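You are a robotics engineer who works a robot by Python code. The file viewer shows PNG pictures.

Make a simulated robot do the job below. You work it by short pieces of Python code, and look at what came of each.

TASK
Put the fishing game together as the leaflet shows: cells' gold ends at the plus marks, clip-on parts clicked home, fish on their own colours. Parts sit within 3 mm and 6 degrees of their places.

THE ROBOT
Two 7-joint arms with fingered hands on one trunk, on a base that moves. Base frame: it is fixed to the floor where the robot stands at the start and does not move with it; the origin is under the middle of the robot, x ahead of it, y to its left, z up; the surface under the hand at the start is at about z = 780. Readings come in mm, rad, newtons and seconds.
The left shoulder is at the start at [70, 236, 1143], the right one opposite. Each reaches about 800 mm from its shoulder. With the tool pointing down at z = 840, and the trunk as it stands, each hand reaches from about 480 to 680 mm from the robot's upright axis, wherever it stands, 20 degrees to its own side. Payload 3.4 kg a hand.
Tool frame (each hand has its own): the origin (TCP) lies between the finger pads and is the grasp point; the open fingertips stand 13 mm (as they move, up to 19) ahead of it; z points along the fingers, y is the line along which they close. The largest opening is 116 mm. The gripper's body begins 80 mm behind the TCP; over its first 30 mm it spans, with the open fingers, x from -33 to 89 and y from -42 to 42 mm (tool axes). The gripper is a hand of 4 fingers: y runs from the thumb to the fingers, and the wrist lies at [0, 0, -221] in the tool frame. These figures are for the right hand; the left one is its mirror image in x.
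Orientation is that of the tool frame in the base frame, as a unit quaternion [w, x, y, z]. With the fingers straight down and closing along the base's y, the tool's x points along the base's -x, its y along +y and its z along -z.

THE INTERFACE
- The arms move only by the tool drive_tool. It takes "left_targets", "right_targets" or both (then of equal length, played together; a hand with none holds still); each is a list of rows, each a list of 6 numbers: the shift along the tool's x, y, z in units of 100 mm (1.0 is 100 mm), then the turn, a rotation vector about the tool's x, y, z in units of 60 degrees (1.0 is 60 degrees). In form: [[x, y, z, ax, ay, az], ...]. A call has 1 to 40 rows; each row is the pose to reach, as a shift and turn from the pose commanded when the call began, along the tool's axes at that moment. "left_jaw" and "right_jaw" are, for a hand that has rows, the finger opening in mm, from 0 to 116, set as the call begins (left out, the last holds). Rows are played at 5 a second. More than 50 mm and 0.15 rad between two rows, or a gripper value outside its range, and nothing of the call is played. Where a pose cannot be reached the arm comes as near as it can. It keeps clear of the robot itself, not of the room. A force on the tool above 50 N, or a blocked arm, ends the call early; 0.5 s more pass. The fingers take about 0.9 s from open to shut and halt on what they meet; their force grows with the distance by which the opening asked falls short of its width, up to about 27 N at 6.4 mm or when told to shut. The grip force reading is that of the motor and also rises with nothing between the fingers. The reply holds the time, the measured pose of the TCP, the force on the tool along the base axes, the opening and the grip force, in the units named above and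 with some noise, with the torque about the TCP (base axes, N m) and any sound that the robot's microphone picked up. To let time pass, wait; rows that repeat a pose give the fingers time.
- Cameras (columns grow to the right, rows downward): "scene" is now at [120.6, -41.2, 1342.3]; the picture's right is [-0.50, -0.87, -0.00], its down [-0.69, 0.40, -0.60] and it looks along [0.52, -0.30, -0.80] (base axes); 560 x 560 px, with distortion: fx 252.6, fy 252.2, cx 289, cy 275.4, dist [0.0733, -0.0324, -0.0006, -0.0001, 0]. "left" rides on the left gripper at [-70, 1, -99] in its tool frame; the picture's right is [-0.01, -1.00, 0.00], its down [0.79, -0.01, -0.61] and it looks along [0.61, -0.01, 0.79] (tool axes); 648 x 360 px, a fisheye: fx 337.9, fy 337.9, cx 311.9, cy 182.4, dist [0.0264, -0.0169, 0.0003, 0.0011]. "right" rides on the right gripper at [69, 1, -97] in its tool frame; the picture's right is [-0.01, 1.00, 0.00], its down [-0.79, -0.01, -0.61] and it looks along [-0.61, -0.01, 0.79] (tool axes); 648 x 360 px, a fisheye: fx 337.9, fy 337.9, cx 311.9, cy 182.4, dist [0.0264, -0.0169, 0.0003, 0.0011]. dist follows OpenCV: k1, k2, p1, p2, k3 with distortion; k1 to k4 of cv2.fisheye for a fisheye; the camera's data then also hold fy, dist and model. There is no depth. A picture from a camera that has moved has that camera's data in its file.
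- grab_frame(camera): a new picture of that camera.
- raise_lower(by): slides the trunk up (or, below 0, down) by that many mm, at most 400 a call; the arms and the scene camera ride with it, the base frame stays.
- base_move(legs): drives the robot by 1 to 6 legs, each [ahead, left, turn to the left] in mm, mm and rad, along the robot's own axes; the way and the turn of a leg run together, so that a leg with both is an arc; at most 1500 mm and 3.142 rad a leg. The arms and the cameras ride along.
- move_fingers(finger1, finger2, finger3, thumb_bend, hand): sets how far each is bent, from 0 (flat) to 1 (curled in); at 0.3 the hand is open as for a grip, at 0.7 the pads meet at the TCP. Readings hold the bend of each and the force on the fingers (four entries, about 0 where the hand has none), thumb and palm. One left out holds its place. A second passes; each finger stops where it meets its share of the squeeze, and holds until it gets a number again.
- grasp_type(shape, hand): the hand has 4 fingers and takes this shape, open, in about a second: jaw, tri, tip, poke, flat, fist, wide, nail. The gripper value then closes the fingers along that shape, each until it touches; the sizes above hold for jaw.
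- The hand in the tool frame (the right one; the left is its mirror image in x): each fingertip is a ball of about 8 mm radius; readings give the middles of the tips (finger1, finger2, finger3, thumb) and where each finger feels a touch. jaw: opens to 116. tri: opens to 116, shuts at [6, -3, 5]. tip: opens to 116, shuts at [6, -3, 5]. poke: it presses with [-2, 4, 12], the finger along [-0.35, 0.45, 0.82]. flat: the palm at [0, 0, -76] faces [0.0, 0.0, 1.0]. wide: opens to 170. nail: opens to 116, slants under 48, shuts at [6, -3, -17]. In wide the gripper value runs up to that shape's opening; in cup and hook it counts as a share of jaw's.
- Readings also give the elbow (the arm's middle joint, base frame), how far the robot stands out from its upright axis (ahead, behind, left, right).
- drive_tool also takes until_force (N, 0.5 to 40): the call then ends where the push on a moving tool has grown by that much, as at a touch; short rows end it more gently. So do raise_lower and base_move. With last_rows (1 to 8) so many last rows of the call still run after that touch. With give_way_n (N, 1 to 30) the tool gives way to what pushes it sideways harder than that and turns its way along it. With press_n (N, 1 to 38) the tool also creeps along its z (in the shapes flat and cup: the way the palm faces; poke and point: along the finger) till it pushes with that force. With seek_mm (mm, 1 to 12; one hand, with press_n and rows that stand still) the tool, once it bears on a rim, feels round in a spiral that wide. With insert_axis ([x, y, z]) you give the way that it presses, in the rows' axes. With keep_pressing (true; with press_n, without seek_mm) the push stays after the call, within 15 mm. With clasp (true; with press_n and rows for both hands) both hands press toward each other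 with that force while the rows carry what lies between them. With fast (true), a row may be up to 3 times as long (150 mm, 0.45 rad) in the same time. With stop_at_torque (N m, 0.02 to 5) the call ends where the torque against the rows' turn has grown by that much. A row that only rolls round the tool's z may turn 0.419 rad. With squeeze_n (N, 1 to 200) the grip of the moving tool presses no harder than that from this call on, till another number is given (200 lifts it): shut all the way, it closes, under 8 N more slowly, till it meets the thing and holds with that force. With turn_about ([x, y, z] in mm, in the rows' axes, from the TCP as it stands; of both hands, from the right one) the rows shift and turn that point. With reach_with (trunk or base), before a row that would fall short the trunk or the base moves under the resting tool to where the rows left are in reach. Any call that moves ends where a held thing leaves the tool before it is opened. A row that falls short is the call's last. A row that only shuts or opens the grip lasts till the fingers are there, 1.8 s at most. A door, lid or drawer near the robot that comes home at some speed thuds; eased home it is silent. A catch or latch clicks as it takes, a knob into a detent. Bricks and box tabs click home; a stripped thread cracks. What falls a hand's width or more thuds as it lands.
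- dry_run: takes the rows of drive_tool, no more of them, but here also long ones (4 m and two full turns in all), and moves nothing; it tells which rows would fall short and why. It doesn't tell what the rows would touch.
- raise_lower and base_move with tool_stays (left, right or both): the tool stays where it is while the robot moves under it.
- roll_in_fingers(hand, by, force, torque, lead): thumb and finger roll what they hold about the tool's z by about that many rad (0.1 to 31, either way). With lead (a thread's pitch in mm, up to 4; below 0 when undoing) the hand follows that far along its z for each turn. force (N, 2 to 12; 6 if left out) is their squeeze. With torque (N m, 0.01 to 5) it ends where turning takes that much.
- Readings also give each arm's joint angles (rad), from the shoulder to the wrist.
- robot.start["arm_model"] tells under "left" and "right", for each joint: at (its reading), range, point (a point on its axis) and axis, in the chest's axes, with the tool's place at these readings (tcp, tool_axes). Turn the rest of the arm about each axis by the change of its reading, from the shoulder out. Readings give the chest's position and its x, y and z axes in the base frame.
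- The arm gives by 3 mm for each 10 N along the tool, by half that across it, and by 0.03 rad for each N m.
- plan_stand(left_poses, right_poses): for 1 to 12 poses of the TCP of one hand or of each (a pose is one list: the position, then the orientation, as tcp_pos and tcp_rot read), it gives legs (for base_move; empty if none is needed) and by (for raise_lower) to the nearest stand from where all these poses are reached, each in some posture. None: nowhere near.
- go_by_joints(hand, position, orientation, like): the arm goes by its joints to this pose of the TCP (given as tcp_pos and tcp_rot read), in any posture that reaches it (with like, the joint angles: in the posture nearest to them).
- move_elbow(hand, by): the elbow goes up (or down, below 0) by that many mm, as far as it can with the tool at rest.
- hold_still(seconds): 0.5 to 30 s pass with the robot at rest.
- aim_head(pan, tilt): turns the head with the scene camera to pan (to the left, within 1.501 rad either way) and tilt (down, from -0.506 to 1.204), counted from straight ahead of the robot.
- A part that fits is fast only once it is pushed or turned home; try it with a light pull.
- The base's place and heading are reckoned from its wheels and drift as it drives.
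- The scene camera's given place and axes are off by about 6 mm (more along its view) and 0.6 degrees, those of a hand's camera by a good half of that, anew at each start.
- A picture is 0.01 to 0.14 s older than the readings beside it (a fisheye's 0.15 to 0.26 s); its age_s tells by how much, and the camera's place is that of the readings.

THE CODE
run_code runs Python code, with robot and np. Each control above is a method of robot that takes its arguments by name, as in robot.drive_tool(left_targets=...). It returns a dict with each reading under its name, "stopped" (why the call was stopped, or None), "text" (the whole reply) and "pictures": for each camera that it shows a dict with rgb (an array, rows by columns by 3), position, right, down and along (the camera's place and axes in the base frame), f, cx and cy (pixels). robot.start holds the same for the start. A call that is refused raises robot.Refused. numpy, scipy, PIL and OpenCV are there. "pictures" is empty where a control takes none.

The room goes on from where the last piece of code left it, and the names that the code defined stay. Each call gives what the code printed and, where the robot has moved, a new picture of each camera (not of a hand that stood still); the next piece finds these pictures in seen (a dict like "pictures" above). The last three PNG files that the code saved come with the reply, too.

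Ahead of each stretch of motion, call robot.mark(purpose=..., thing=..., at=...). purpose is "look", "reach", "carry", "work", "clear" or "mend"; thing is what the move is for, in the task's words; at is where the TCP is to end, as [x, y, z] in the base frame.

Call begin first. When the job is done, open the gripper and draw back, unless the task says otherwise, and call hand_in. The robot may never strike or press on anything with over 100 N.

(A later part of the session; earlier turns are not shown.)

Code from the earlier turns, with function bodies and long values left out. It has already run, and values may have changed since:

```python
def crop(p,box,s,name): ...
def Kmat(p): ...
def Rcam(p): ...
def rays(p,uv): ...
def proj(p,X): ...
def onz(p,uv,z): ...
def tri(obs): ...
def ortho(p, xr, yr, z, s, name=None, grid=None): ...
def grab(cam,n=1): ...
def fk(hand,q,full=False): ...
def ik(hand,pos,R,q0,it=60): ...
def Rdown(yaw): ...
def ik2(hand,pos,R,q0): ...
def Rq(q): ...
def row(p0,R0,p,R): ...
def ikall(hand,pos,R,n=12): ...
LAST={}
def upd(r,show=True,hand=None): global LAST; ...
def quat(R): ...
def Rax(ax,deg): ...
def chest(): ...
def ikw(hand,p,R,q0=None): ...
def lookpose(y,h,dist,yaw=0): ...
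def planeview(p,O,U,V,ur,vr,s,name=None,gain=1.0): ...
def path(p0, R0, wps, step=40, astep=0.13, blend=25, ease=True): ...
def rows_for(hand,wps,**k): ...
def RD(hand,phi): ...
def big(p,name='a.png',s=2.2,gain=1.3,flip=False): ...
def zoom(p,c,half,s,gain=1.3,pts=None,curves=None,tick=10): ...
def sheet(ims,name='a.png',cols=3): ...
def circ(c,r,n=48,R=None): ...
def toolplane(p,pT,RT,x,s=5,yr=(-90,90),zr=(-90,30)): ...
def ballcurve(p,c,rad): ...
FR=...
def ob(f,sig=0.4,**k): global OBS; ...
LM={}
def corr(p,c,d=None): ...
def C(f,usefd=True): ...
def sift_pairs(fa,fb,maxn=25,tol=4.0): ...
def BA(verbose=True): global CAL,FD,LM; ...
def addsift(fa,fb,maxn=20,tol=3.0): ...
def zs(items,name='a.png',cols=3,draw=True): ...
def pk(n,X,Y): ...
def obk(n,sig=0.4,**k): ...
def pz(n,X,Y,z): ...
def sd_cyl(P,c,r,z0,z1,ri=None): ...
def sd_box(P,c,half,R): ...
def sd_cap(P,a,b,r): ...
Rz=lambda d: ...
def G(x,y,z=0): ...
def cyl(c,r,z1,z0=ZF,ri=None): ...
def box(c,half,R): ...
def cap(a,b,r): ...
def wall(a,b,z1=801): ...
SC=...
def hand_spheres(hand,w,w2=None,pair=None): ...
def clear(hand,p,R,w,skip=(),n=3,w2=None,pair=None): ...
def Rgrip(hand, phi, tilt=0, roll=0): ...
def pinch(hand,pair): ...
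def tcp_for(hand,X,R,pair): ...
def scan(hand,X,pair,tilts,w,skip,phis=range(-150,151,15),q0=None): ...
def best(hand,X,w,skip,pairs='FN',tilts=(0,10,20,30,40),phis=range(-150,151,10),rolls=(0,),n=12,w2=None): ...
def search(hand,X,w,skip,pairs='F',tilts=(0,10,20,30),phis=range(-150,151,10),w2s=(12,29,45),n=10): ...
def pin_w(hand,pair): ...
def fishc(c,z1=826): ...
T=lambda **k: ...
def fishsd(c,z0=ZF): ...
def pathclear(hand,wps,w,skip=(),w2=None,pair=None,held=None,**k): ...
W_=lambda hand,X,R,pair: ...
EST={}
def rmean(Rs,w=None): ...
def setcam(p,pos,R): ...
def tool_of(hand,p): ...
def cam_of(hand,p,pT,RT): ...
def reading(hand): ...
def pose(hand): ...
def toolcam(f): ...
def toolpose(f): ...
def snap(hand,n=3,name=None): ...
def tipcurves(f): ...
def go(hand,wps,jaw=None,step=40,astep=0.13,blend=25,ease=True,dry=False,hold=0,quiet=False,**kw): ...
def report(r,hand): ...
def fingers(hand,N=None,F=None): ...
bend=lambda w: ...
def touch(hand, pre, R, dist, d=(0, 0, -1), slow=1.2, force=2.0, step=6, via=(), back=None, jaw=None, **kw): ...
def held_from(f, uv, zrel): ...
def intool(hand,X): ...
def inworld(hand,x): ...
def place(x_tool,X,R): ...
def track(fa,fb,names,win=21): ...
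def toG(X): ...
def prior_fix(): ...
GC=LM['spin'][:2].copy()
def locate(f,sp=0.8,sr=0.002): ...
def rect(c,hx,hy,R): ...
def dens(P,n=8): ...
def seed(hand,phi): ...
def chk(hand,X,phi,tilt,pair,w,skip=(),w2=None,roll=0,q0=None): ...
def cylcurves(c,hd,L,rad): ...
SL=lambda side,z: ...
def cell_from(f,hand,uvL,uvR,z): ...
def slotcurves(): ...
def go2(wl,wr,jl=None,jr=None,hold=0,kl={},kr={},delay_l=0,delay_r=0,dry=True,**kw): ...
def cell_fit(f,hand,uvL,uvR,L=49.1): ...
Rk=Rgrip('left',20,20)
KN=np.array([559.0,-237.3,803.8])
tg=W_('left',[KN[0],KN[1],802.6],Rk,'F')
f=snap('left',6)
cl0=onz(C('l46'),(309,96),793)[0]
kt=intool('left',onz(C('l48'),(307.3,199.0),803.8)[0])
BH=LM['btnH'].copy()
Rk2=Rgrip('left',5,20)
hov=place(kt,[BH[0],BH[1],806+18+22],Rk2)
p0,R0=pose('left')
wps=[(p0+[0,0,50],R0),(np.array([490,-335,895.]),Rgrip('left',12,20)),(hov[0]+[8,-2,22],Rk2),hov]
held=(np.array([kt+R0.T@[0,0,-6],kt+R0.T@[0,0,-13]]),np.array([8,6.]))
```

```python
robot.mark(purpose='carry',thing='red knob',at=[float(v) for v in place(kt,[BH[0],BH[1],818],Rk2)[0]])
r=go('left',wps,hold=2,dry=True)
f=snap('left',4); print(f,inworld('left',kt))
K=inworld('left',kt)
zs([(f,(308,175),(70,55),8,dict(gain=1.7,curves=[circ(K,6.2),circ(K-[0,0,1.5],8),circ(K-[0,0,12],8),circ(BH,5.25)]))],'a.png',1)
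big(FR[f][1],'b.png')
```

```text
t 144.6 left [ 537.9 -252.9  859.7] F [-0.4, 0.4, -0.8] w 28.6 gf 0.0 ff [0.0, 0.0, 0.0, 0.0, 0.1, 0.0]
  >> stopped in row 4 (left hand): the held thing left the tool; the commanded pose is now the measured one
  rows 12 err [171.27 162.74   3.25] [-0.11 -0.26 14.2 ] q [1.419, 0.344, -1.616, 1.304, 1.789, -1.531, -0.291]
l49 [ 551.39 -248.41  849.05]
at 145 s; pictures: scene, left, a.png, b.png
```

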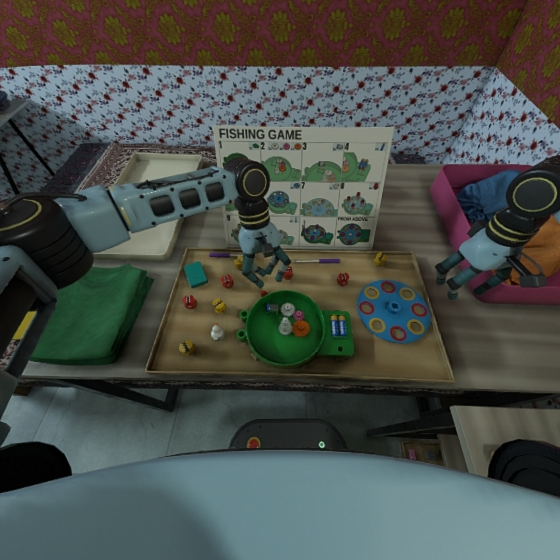

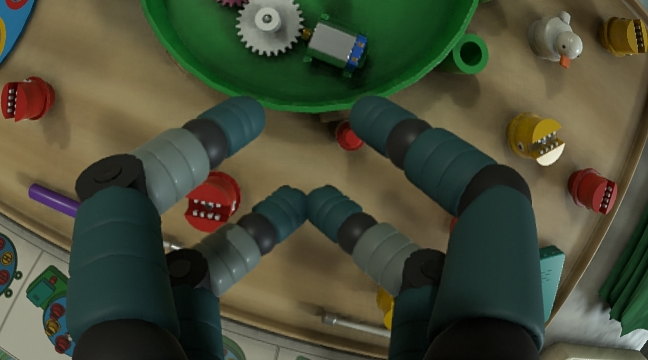

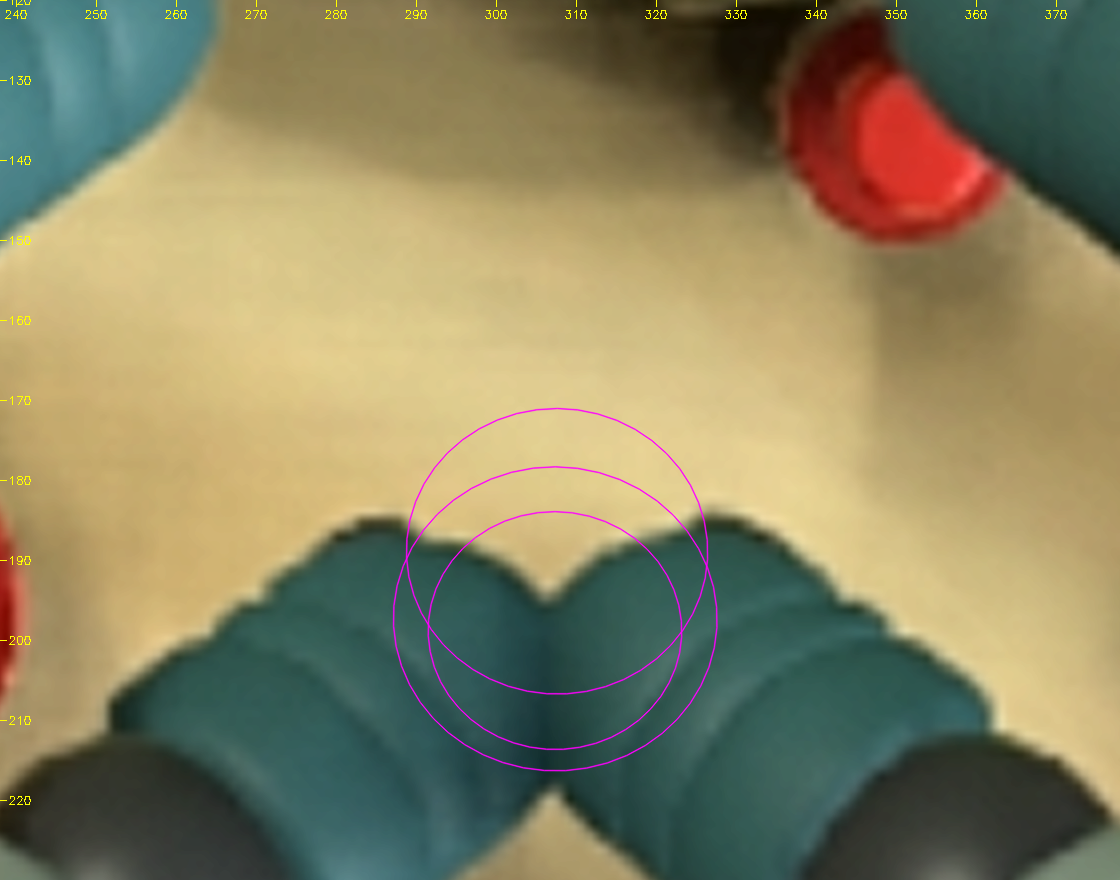

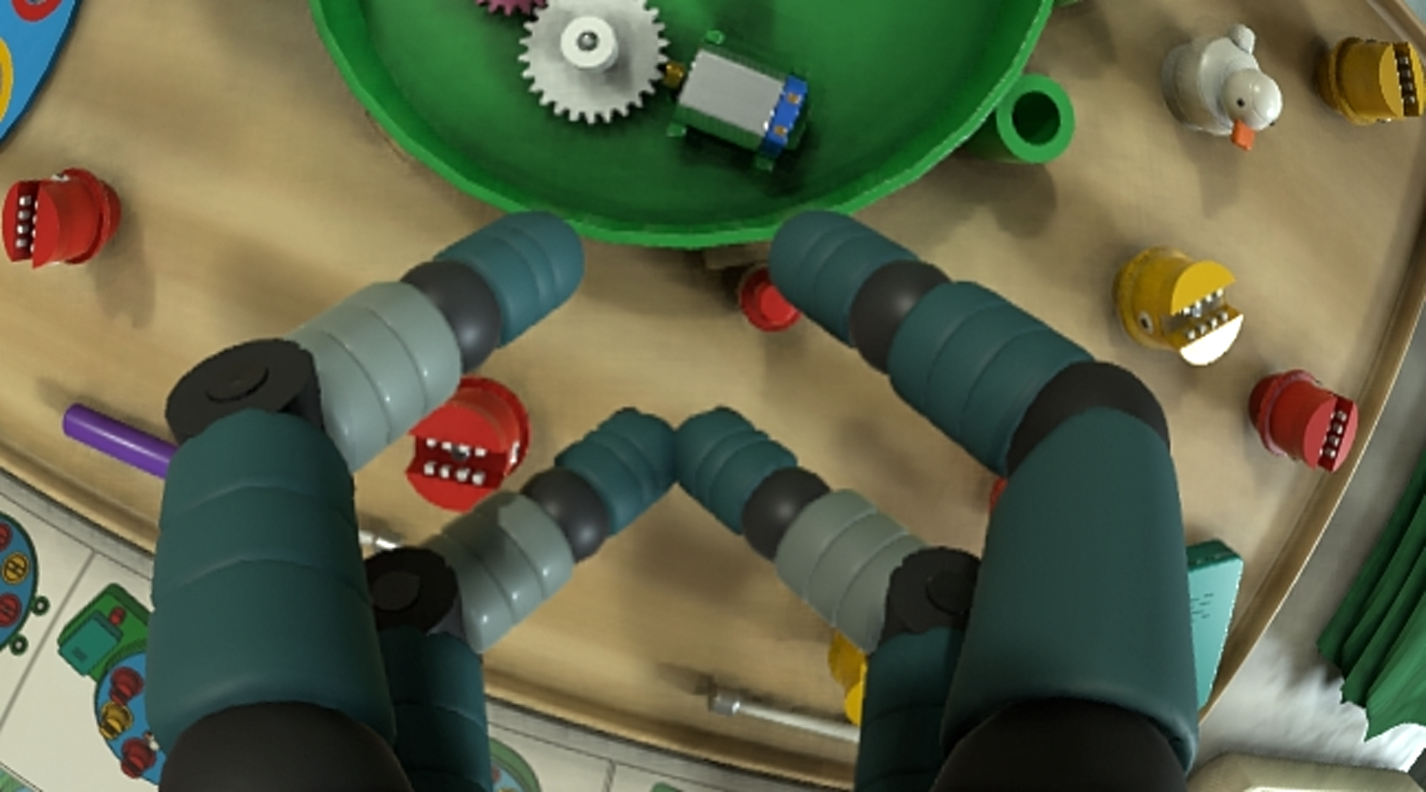

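```python
f=snap('left',6); print(f); FR['S5']=('scene',grab('scene',8))
K0=onz(C(f),(352.5,139),803.5)[0]; print(K0,toG(K0), np.linalg.norm(K0[:2]-GC)); print(cl0,np.linalg.norm(cl0[:2]-GC))
cv=[circ(K0,4.7),circ(K0-[0,0,6],4.7),circ(K0-[0,0,6],8),circ(K0-[0,0,16.5],8)]
zs([(f,K0,26,12,dict(gain=1.7,curves=cv)),(f,K0,26,12,dict(gain=2.2)),('S5',K0,13,24,dict(gain=1.8,curves=cv)),(f,LM['HF'],26,12,dict(gain=1.4,curves=[circ(LM['HF'],6.3),circ(LM['HF'],10.3)])),(f,LM['pinW'],26,12,dict(gain=1.0,pts=[LM['pinW']])),('S5',K0,13,24,dict(gain=1.8))],'a.png',3)
print(LAST['text'][:900])
```

```text
l50
[ 529.28 -232.35  803.5 ] [ 92.72  66.04 803.5 ] 113.83741684446997
[ 517.32 -249.83  793.  ] 94.57467312198135
t: 144.6
left_tcp_pos: [537.9, -252.9, 859.7]
left_tcp_rot: [0.03, 0.971, 0.164, -0.169]
left_wrist_force: [-0.4, 0.4, -0.8]
left_ft_torque: [0.0, 0.04, -0.03]
left_gripper_width: 28.6
left_grasp_force: 0.0
left_shape: fingers
left_bend: [0.61, 0.71, 0.71, 0.6]
left_finger forces: [0.0, 0.0, 0.0, 0.0, 0.1, 0.0]
left_fingertips: [[-18.8, 21.9, 3.6], [19.2, 6.0, 2.3], [18.5, -6.8, 3.1], [-18.7, -21.8, 5.0]]
left_joint angles: [1.419, 0.344, -1.616, 1.304, 1.789, -1.531, -0.291]
left_elbow: [414.8, 8.7, 1110.8]
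right_tcp_pos: [480.6, -653.3, 904.9]
right_tcp_rot: [-0.045, -0.089, 0.995, -0.003]
right_wrist_force: [0.0, 1.3, -0.5]
right_ft_torque: [0.0, -0.01, 0.0]
right_gripper_width: 39.0
right_grasp_force: 0.1
right_shape: fingers
right_bend: [0.57, 0.55, 0.55, 0.57]
right_finger forces: [0.0, 0.1, 0.0, 0.0, 0.0, 0.1]
right_fingertips: [[19.7, 27.0, 4.2], [-19.3, 29.8, 4.7], [-19.1, -30.0
at 145 s; pictures: a.png
```

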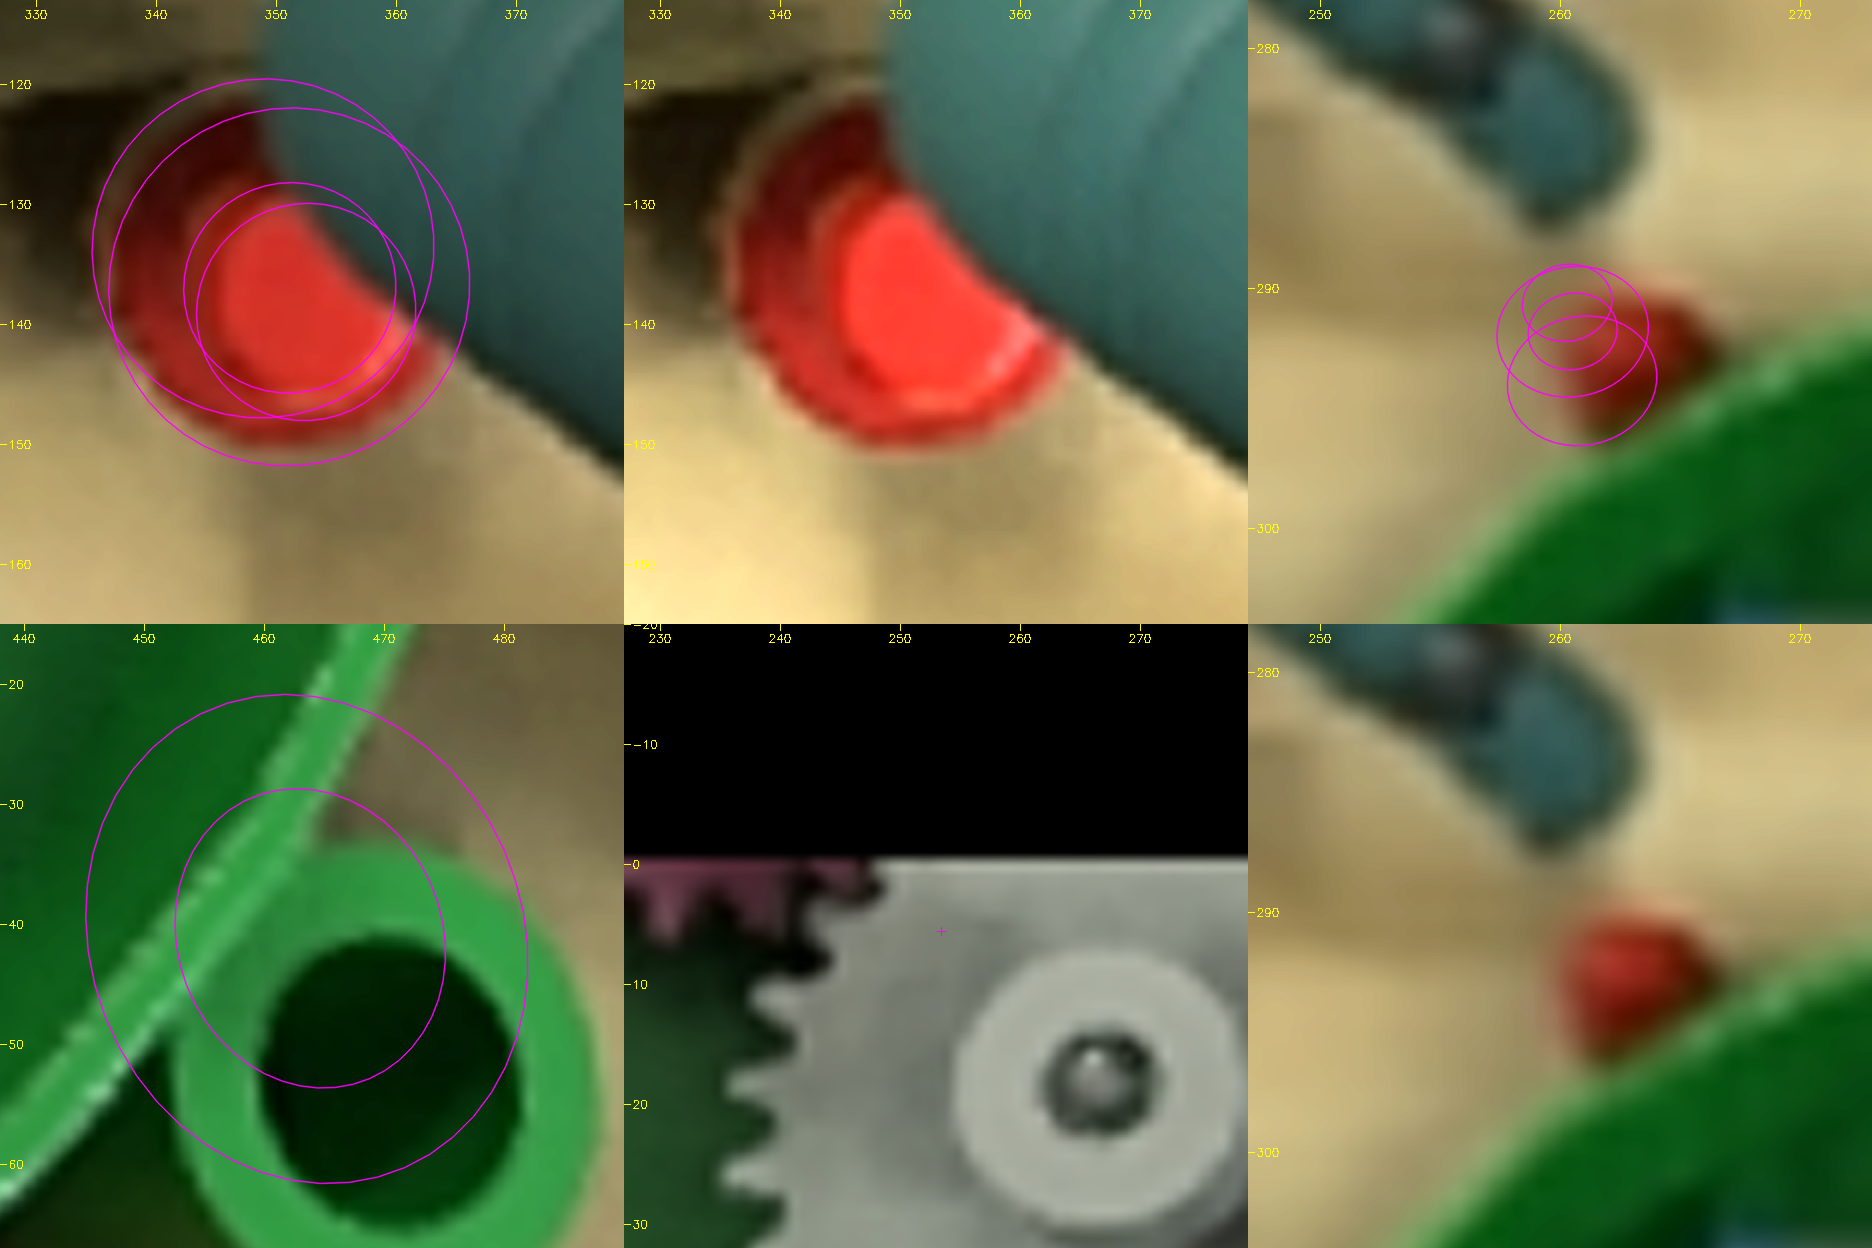

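```python
r=robot.hold_still(seconds=0.5); upd(r,False); EST['left']=reading('left'); print(reading('left')[0])
f=snap('left',6); print(f); FR['S5']=('scene',grab('scene',8))
K0=np.array([526,-237,803.5])
cv=[circ(K0,4.7),circ(K0-[0,0,6],4.7),circ(K0-[0,0,6],8),circ(K0-[0,0,16.5],8)]
zs([(f,K0,26,12,dict(gain=1.7,curves=cv)),(f,K0,26,12,dict(gain=2.2)),('S5',K0,13,24,dict(gain=1.8,curves=cv)),(f,LM['HF'],26,12,dict(gain=1.4,curves=[circ(LM['HF'],6.3),circ(LM['HF'],10.3)])),(f,LM['pinW'],26,12,dict(gain=1.0,pts=[LM['pinW']])),(f,LM['beak'],26,12,dict(gain=1.2,pts=[LM['beak'],LM['eye']]))],'a.png',3)
big(FR[f][1],'b.png')
```

```text
[ 537.2 -253.2  858.4]
l51
at 145 s; pictures: scene, a.png, b.png
```

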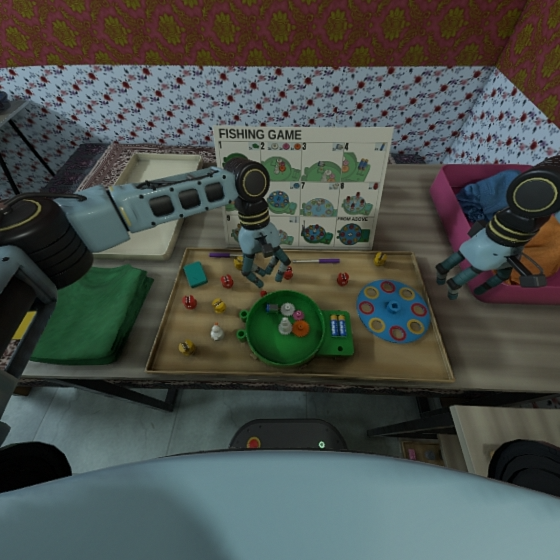

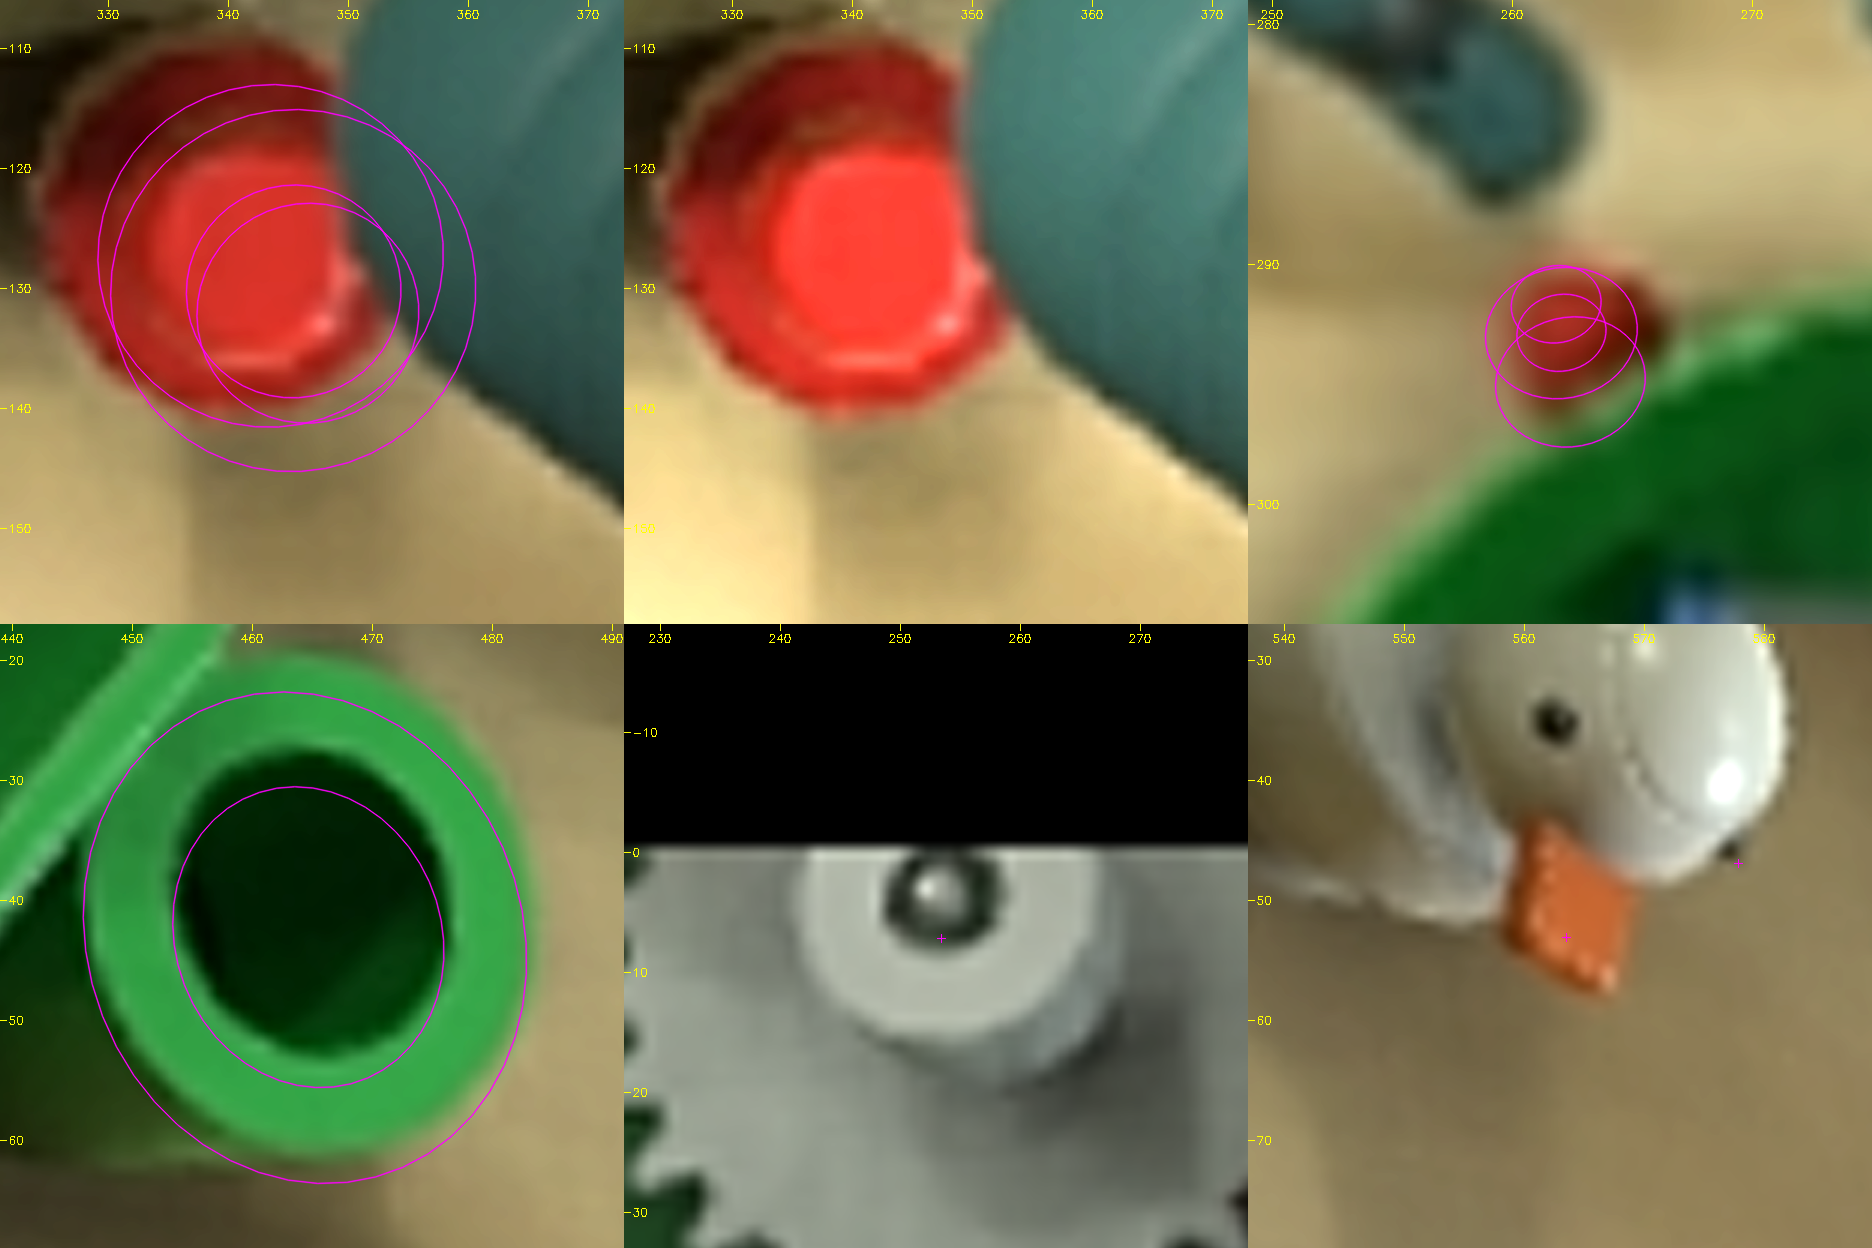

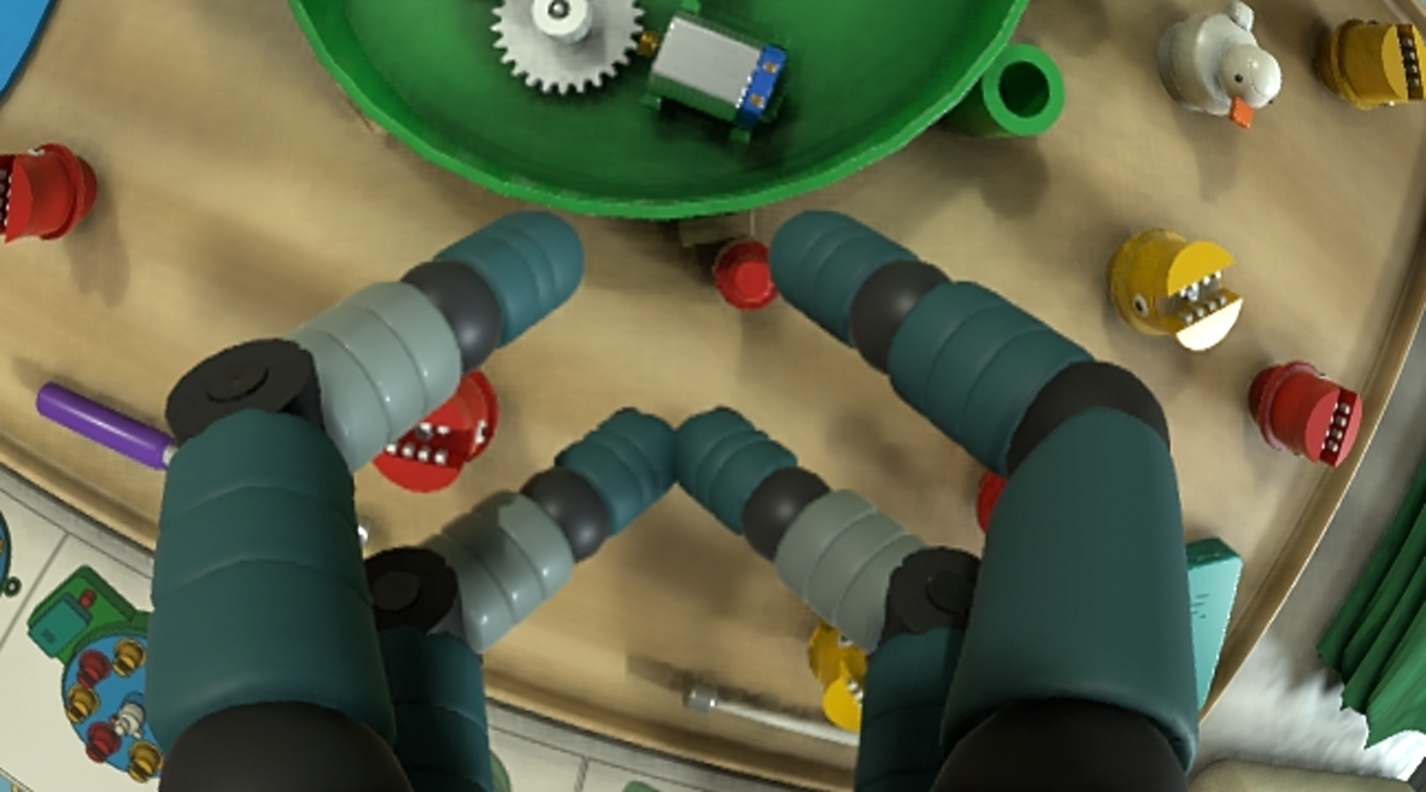

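```python
obk('a',0.4,HF=(315,902),pinW=(942,895)); locate('l51',sp=1.2,sr=0.003)
K1=pz('a',256,256,803.5); K1b=pz('a',228,226,797.5); print(K1,K1b,np.linalg.norm(K1[:2]-GC))
print('tri',tri([(C('l51'),pk('a',256,256)[1]),(C('S5'),(262.4,292.0))]))
SC['button']=cyl(K1[:2],8,804)
X=np.array([K1[0],K1[1],795.6])
search('left',X,28,('button','floor'),pairs='NF',tilts=(10,15,20,30,40),phis=range(-150,121,10),w2s=(0,12,28,45),n=24)
```

```text
locate l51 [ 1.31  0.39 -0.34] [ 0.04 -0.08  0.1 ] res {'HF': [0.0, -0.1], 'pinW': [-0.0, 0.2]}
[ 525.93 -239.4   803.5 ] [ 525.76 -240.17  797.5 ] 107.24348428864096
tri (array([ 526.19, -238.67,  801.3 ]), [0.42, 0.42])
N tilt -10 phi 30 w2 0 [(10.6, 'rim', 'midN'), (13.8, 'pfloor', 'tipN')] ik 0.57
N tilt -10 phi 30 w2 12 [(10.6, 'rim', 'midN'), (13.8, 'pfloor', 'tipN')] ik 0.57
N tilt -10 phi 30 w2 28 [(10.6, 'rim', 'midN'), (13.8, 'pfloor', 'tipN')] ik 0.57
N tilt -10 phi 30 w2 45 [(10.6, 'rim', 'midN'), (13.8, 'pfloor', 'tipN')] ik 0.57
F tilt 10 phi -150 w2 0 [(10.6, 'rim', 'midF'), (13.8, 'pfloor', 'tipF')] ik 0.20
F tilt 10 phi -150 w2 12 [(10.6, 'rim', 'midF'), (13.8, 'pfloor', 'tipF')] ik 0.20
F tilt 10 phi -150 w2 28 [(10.6, 'rim', 'midF'), (13.8, 'pfloor', 'tipF')] ik 0.20
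F tilt 10 phi -150 w2 45 [(10.6, 'rim', 'midF'), (13.8, 'pfloor', 'tipF')] ik 0.20
N tilt -15 phi 30 w2 0 [(8.6, 'rim', 'midN'), (13.8, 'pfloor', 'tipN')] ik 0.55
N tilt -15 phi 30 w2 12 [(8.6, 'rim', 'midN'), (13.8, 'pfloor', 'tipN')] ik 0.55
N tilt -15 phi 30 w2 28 [(8.6, 'rim', 'midN'), (13.8, 'pfloor', 'tipN')] ik 0.55
N tilt -15 phi 30 w2 45 [(8.6, 'rim', 'midN'), (13.8, 'pfloor', 'tipN')] ik 0.55
F tilt 15 phi -150 w2 0 [(8.6, 'rim', 'midF'), (13.8, 'pfloor', 'tipF')] ik 0.30
F tilt 15 phi -150 w2 12 [(8.6, 'rim', 'midF'), (13.8, 'pfloor', 'tipF')] ik 0.30
F tilt 15 phi -150 w2 28 [(8.6, 'rim', 'midF'), (13.8, 'pfloor', 'tipF')] ik 0.30
F tilt 15 phi -150 w2 45 [(8.6, 'rim', 'midF'), (13.8, 'pfloor', 'tipF')] ik 0.30
N tilt -20 phi 30 w2 0 [(6.6, 'rim', 'midN'), (10.5, 'sp3', 'cam')] ik 0.51
N tilt -20 phi 30 w2 12 [(6.6, 'rim', 'midN'), (10.5, 'sp3', 'cam')] ik 0.51
N tilt -20 phi 30 w2 28 [(6.6, 'rim', 'midN'), (10.5, 'sp3', 'cam')] ik 0.51
N tilt -20 phi 30 w2 45 [(6.6, 'rim', 'midN'), (10.5, 'sp3', 'cam')] ik 0.51
F tilt 20 phi -150 w2 0 [(6.6, 'rim', 'midF'), (13.8, 'pfloor', 'tipF')] ik 0.38
F tilt 20 phi -150 w2 12 [(6.6, 'rim', 'midF'), (13.8, 'pfloor', 'tipF')] ik 0.38
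F tilt 20 phi -150 w2 28 [(6.6, 'rim', 'midF'), (13.8, 'pfloor', 'tipF')] ik 0.38
F tilt 20 phi -150 w2 45 [(6.6, 'rim', 'midF'), (13.8, 'pfloor', 'tipF')] ik 0.38
at 145 s; pictures: none, as the robot has not moved
```

```python
K1=np.array([525.9,-239.6,803.5])
Ru=Rgrip('left',31,-10); p0,R0=pose('left')
h1=W_('left',[K1[0],K1[1],835],Ru,'N'); h2=W_('left',[K1[0],K1[1],806],Ru,'N')
print(pathclear('left',[h1,h2],30,skip=('floor',)))
robot.mark(purpose='mend',thing='red knob (slipped, lies upside down)',at=[float(v) for v in tcp_for('left',[K1[0],K1[1],795],Ru,'N')])
r=go('left',[h1,h2],jaw=30,step=25,blend=12,hold=2,dry=True)
f=snap('left',6); print(f,pin_w('left','N'))
cv=[circ(K1,4.3),circ(K1-[0,0,6],4.7),circ(K1-[0,0,6],8.1),circ(K1-[0,0,16],8.1)]
zs([(f,K1,45,9,dict(gain=1.9,curves=cv)),(f,K1,45,9,dict(gain=2.2))],'a.png',2); big(FR[f][1],'b.png')
```

```text
[(7.2, 'button', 'tipN', [541.0, -230.0, 814.0]), (12.0, 'rim', 'midN', [541.0, -230.0, 814.0]), (19.4, 'pfloor', 'tipN', [541.0, -230.0, 814.0]), (25.8, 'HF', 'midN', [541.0, -230.0, 814.0])]
t 147.0 left [ 540.9 -231.2  815.3] F [0.8, 0.1, -0.1] w 29.9 gf 0.0 ff [0.0, 0.1, 0.0, 0.1, 0.1, 0.1]
  >> left_mean force: [0.61, 0.1, 0.07]
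  >> right_mean force: [0.01, 0.58, 0.04]
  rows 9 err [-0.29 -0.79  1.08] [ 0.11 -0.09 -0.02] q [1.487, 0.415, -1.84, 1.717, 1.271, -1.34, 0.351]
l52 [ 525.59 -240.15  806.56]
at 147 s; pictures: scene, left, a.png, b.png
```

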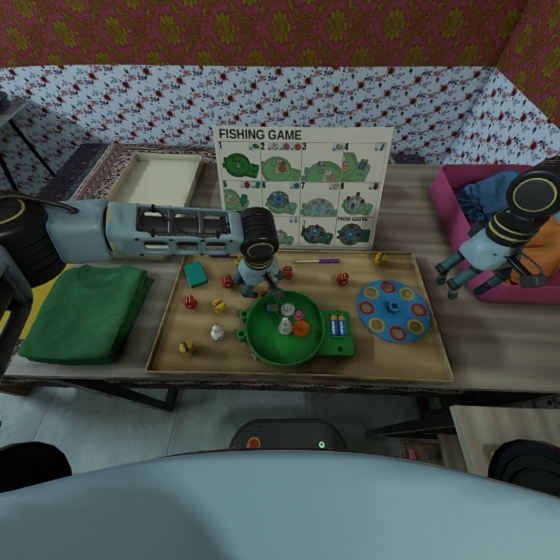

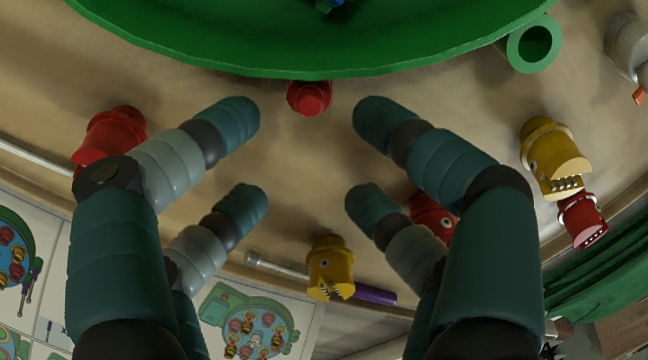

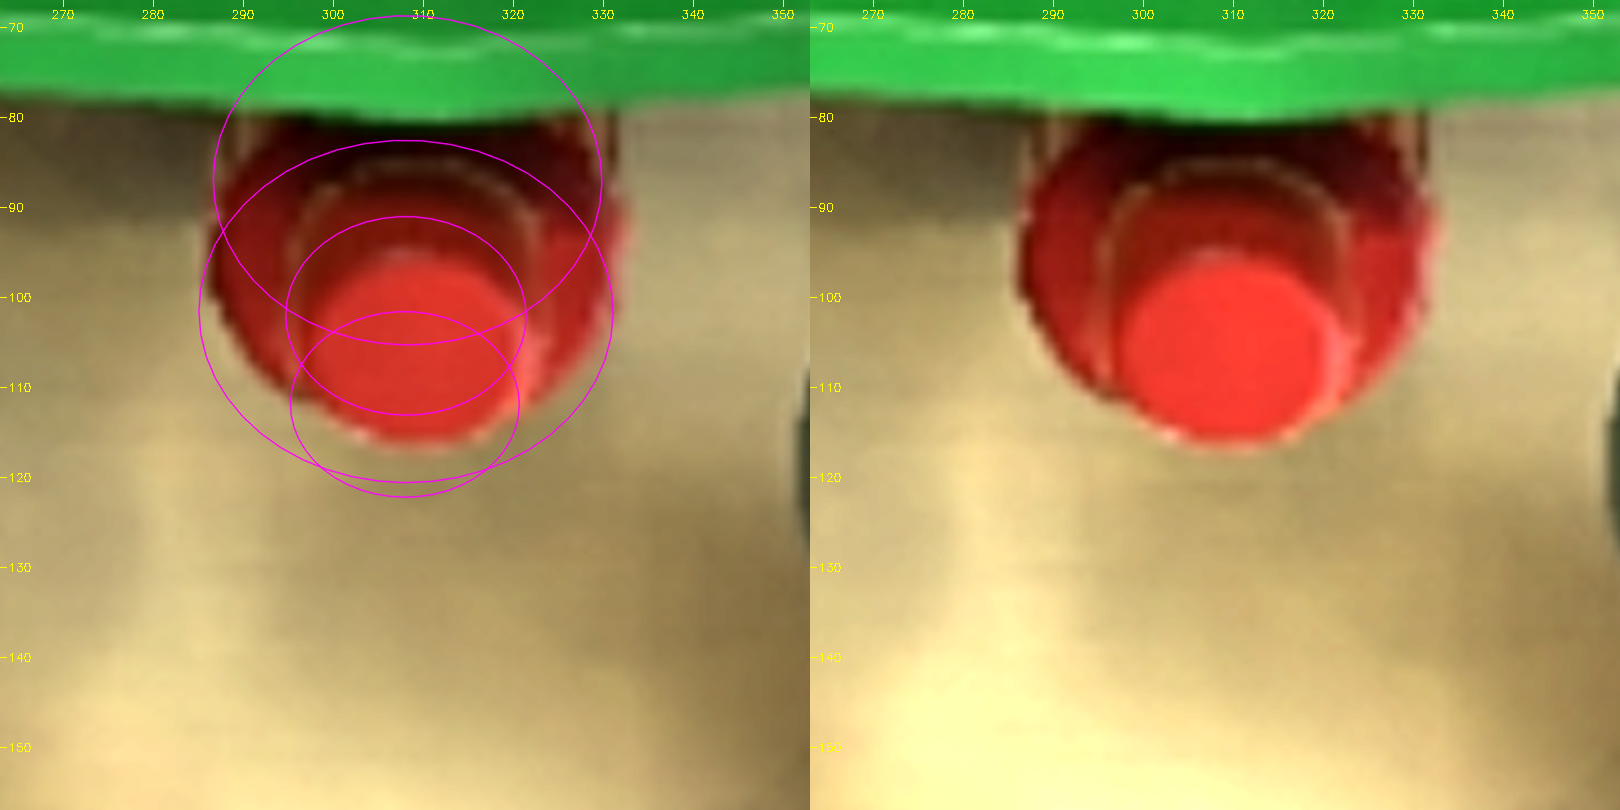

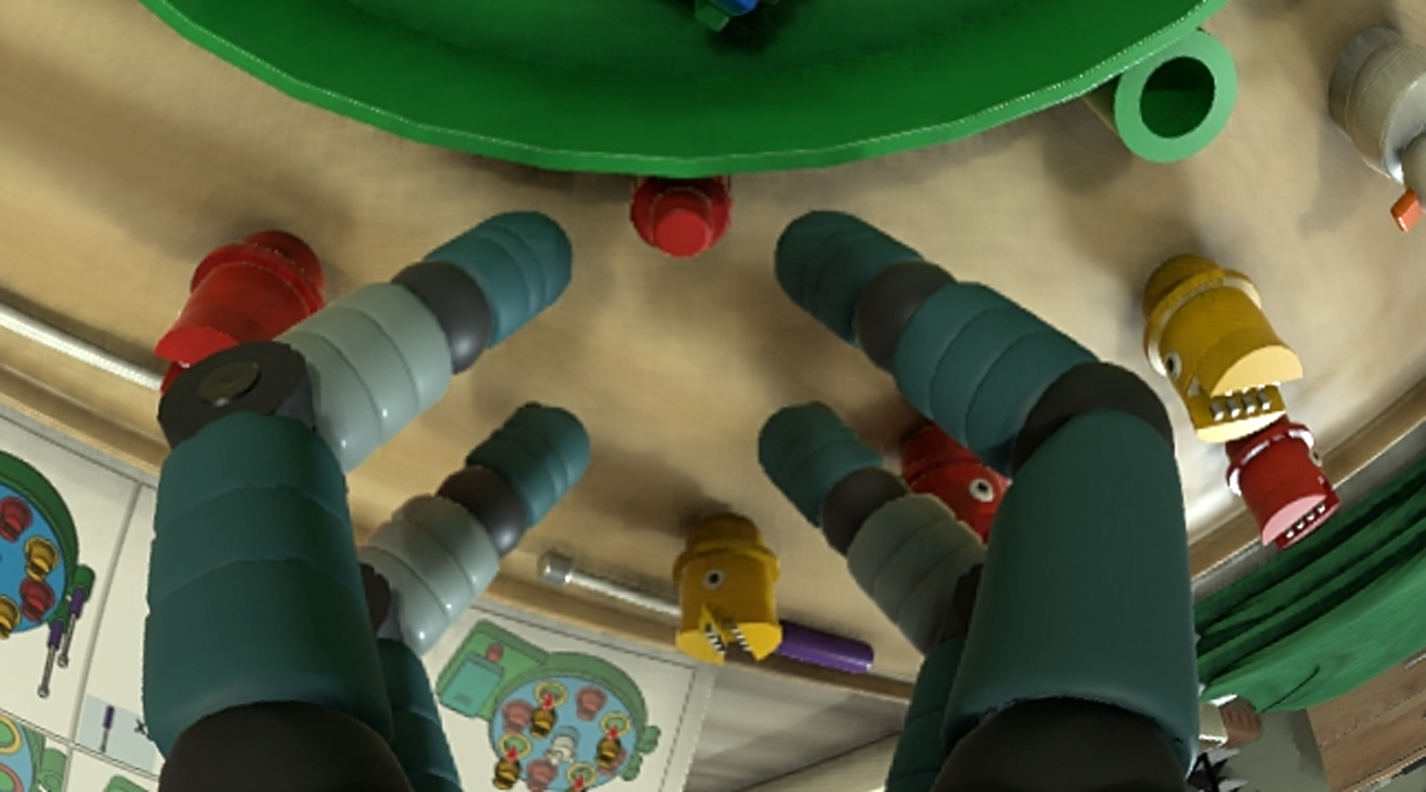

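```python
f='l52'
rimc=circ([*GC,817.5],88,200)
zs([(f,LM['HF'],36,9,dict(gain=1.4,curves=[circ(LM['HF'],6.3),circ(LM['HF'],10.3)])),(f,(308,85),36,9,dict(gain=1.4,curves=[rimc])),(f,(100,30),36,9,dict(gain=1.4,curves=[rimc])),
('l51',(308,85),36,9,dict(gain=1.4,curves=[rimc])),('l51',(160,35),36,9,dict(gain=1.4,curves=[rimc])),('l48',(308,75),36,9,dict(gain=1.4,curves=[rimc]))],'a.png',3)
print(tri([(C('l51'),(341.3,127.3)),(C('l52'),(309.5,106.2))]))
```

```text
(array([ 526.5 , -238.97,  798.65]), [0.29, 0.29])
at 147 s; pictures: a.png
```

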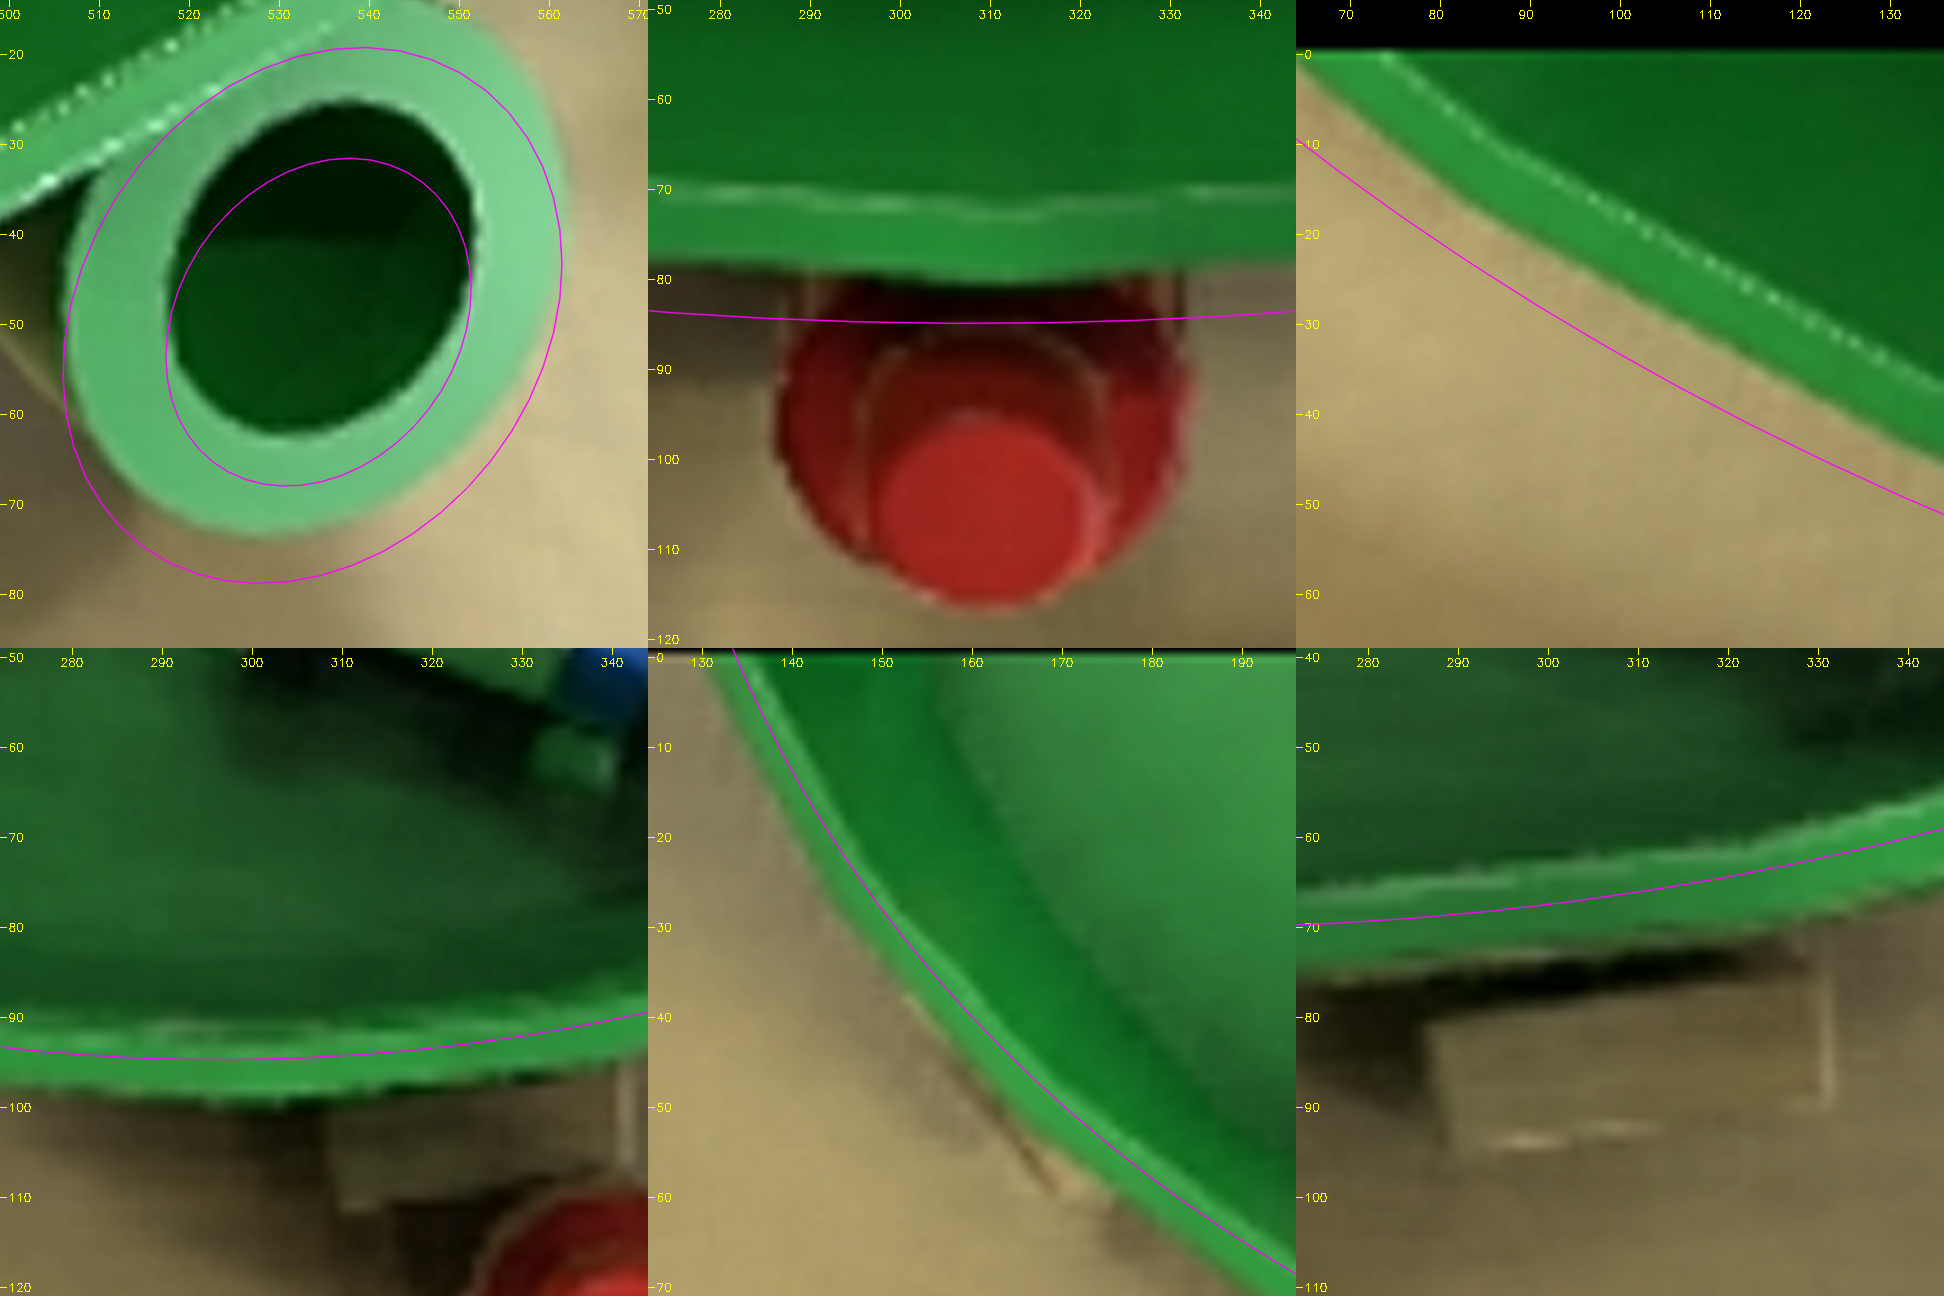

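```python
LM['knob2']=K1.copy()
ob('l52',0.5,knob2=(309.5,106.2),HF=(535.0,43.8)); locate('l52',sp=1.5,sr=0.003)
print(pin_w('left','N'), onz(C('l52'),(309.5,106.2),803.5))
pre=tcp_for('left',[K1[0],K1[1],798.0],Ru,'N')
r=touch('left',pre,Ru,5.5,slow=1.0,force=1.5)
r=robot.hold_still(seconds=0.5); upd(r,False); report(r,'left'); print(r['left_touch'])
f=snap('left',6); print(f,pin_w('left','N'))
cv=[circ(K1,4.3),circ(K1-[0,0,6],4.7),circ(K1-[0,0,6],8.1),circ(K1-[0,0,16],8.1)]
zs([(f,(308,115),(75,45),10,dict(gain=1.9,curves=cv+tipcurves(f)))],'a.png',1)
```

```text
locate l52 [1.45 0.33 1.44] [ 0.03 -0.01 -0.06] res {'knob2': [-0.1, -0.1], 'HF': [0.0, 0.1]}
[ 527.09 -239.84  808.04] [[ 525.91 -239.57  803.5 ]]
t 148.6 left [ 539.9 -230.6  803.7] F [1.1, 0.1, -0.3] w 30.7 gf 0.1 ff [0.0, 0.0, 0.0, 0.0, 0.0, 0.0]
  >> stopped in row 5 (left hand): the force on the tool changed by as much as was asked; the commanded pose now lies on the row's line, as far along as the tool got
  went 2.5 of 5.5 off line [-1.29 -0.19  0.  ] stopped stopped in row 5 (left hand): the force on the tool changed by as much as was asked; the commanded pose now lies on the row's line, as far along as the tool got
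t 149.1 left [ 539.8 -230.4  803.4] F [-0.1, 0.4, 0.4] w 31.1 gf 0.1 ff [0.0, 0.0, 0.1, 0.0, 0.3, 0.0]
  >> left_mean force: [0.06, 0.43, -0.4]
  >> right_mean force: [-0.16, -0.22, 0.11]
Traceback (most recent call last):
  File "code112", line 6, in <module>
    r=robot.hold_still(seconds=0.5); upd(r,False); report(r,'left'); print(r['left_touch'])
                                                                           ~^^^^^^^^^^^^^^
KeyError: 'left_touch'
at 149 s; pictures: scene, left
```

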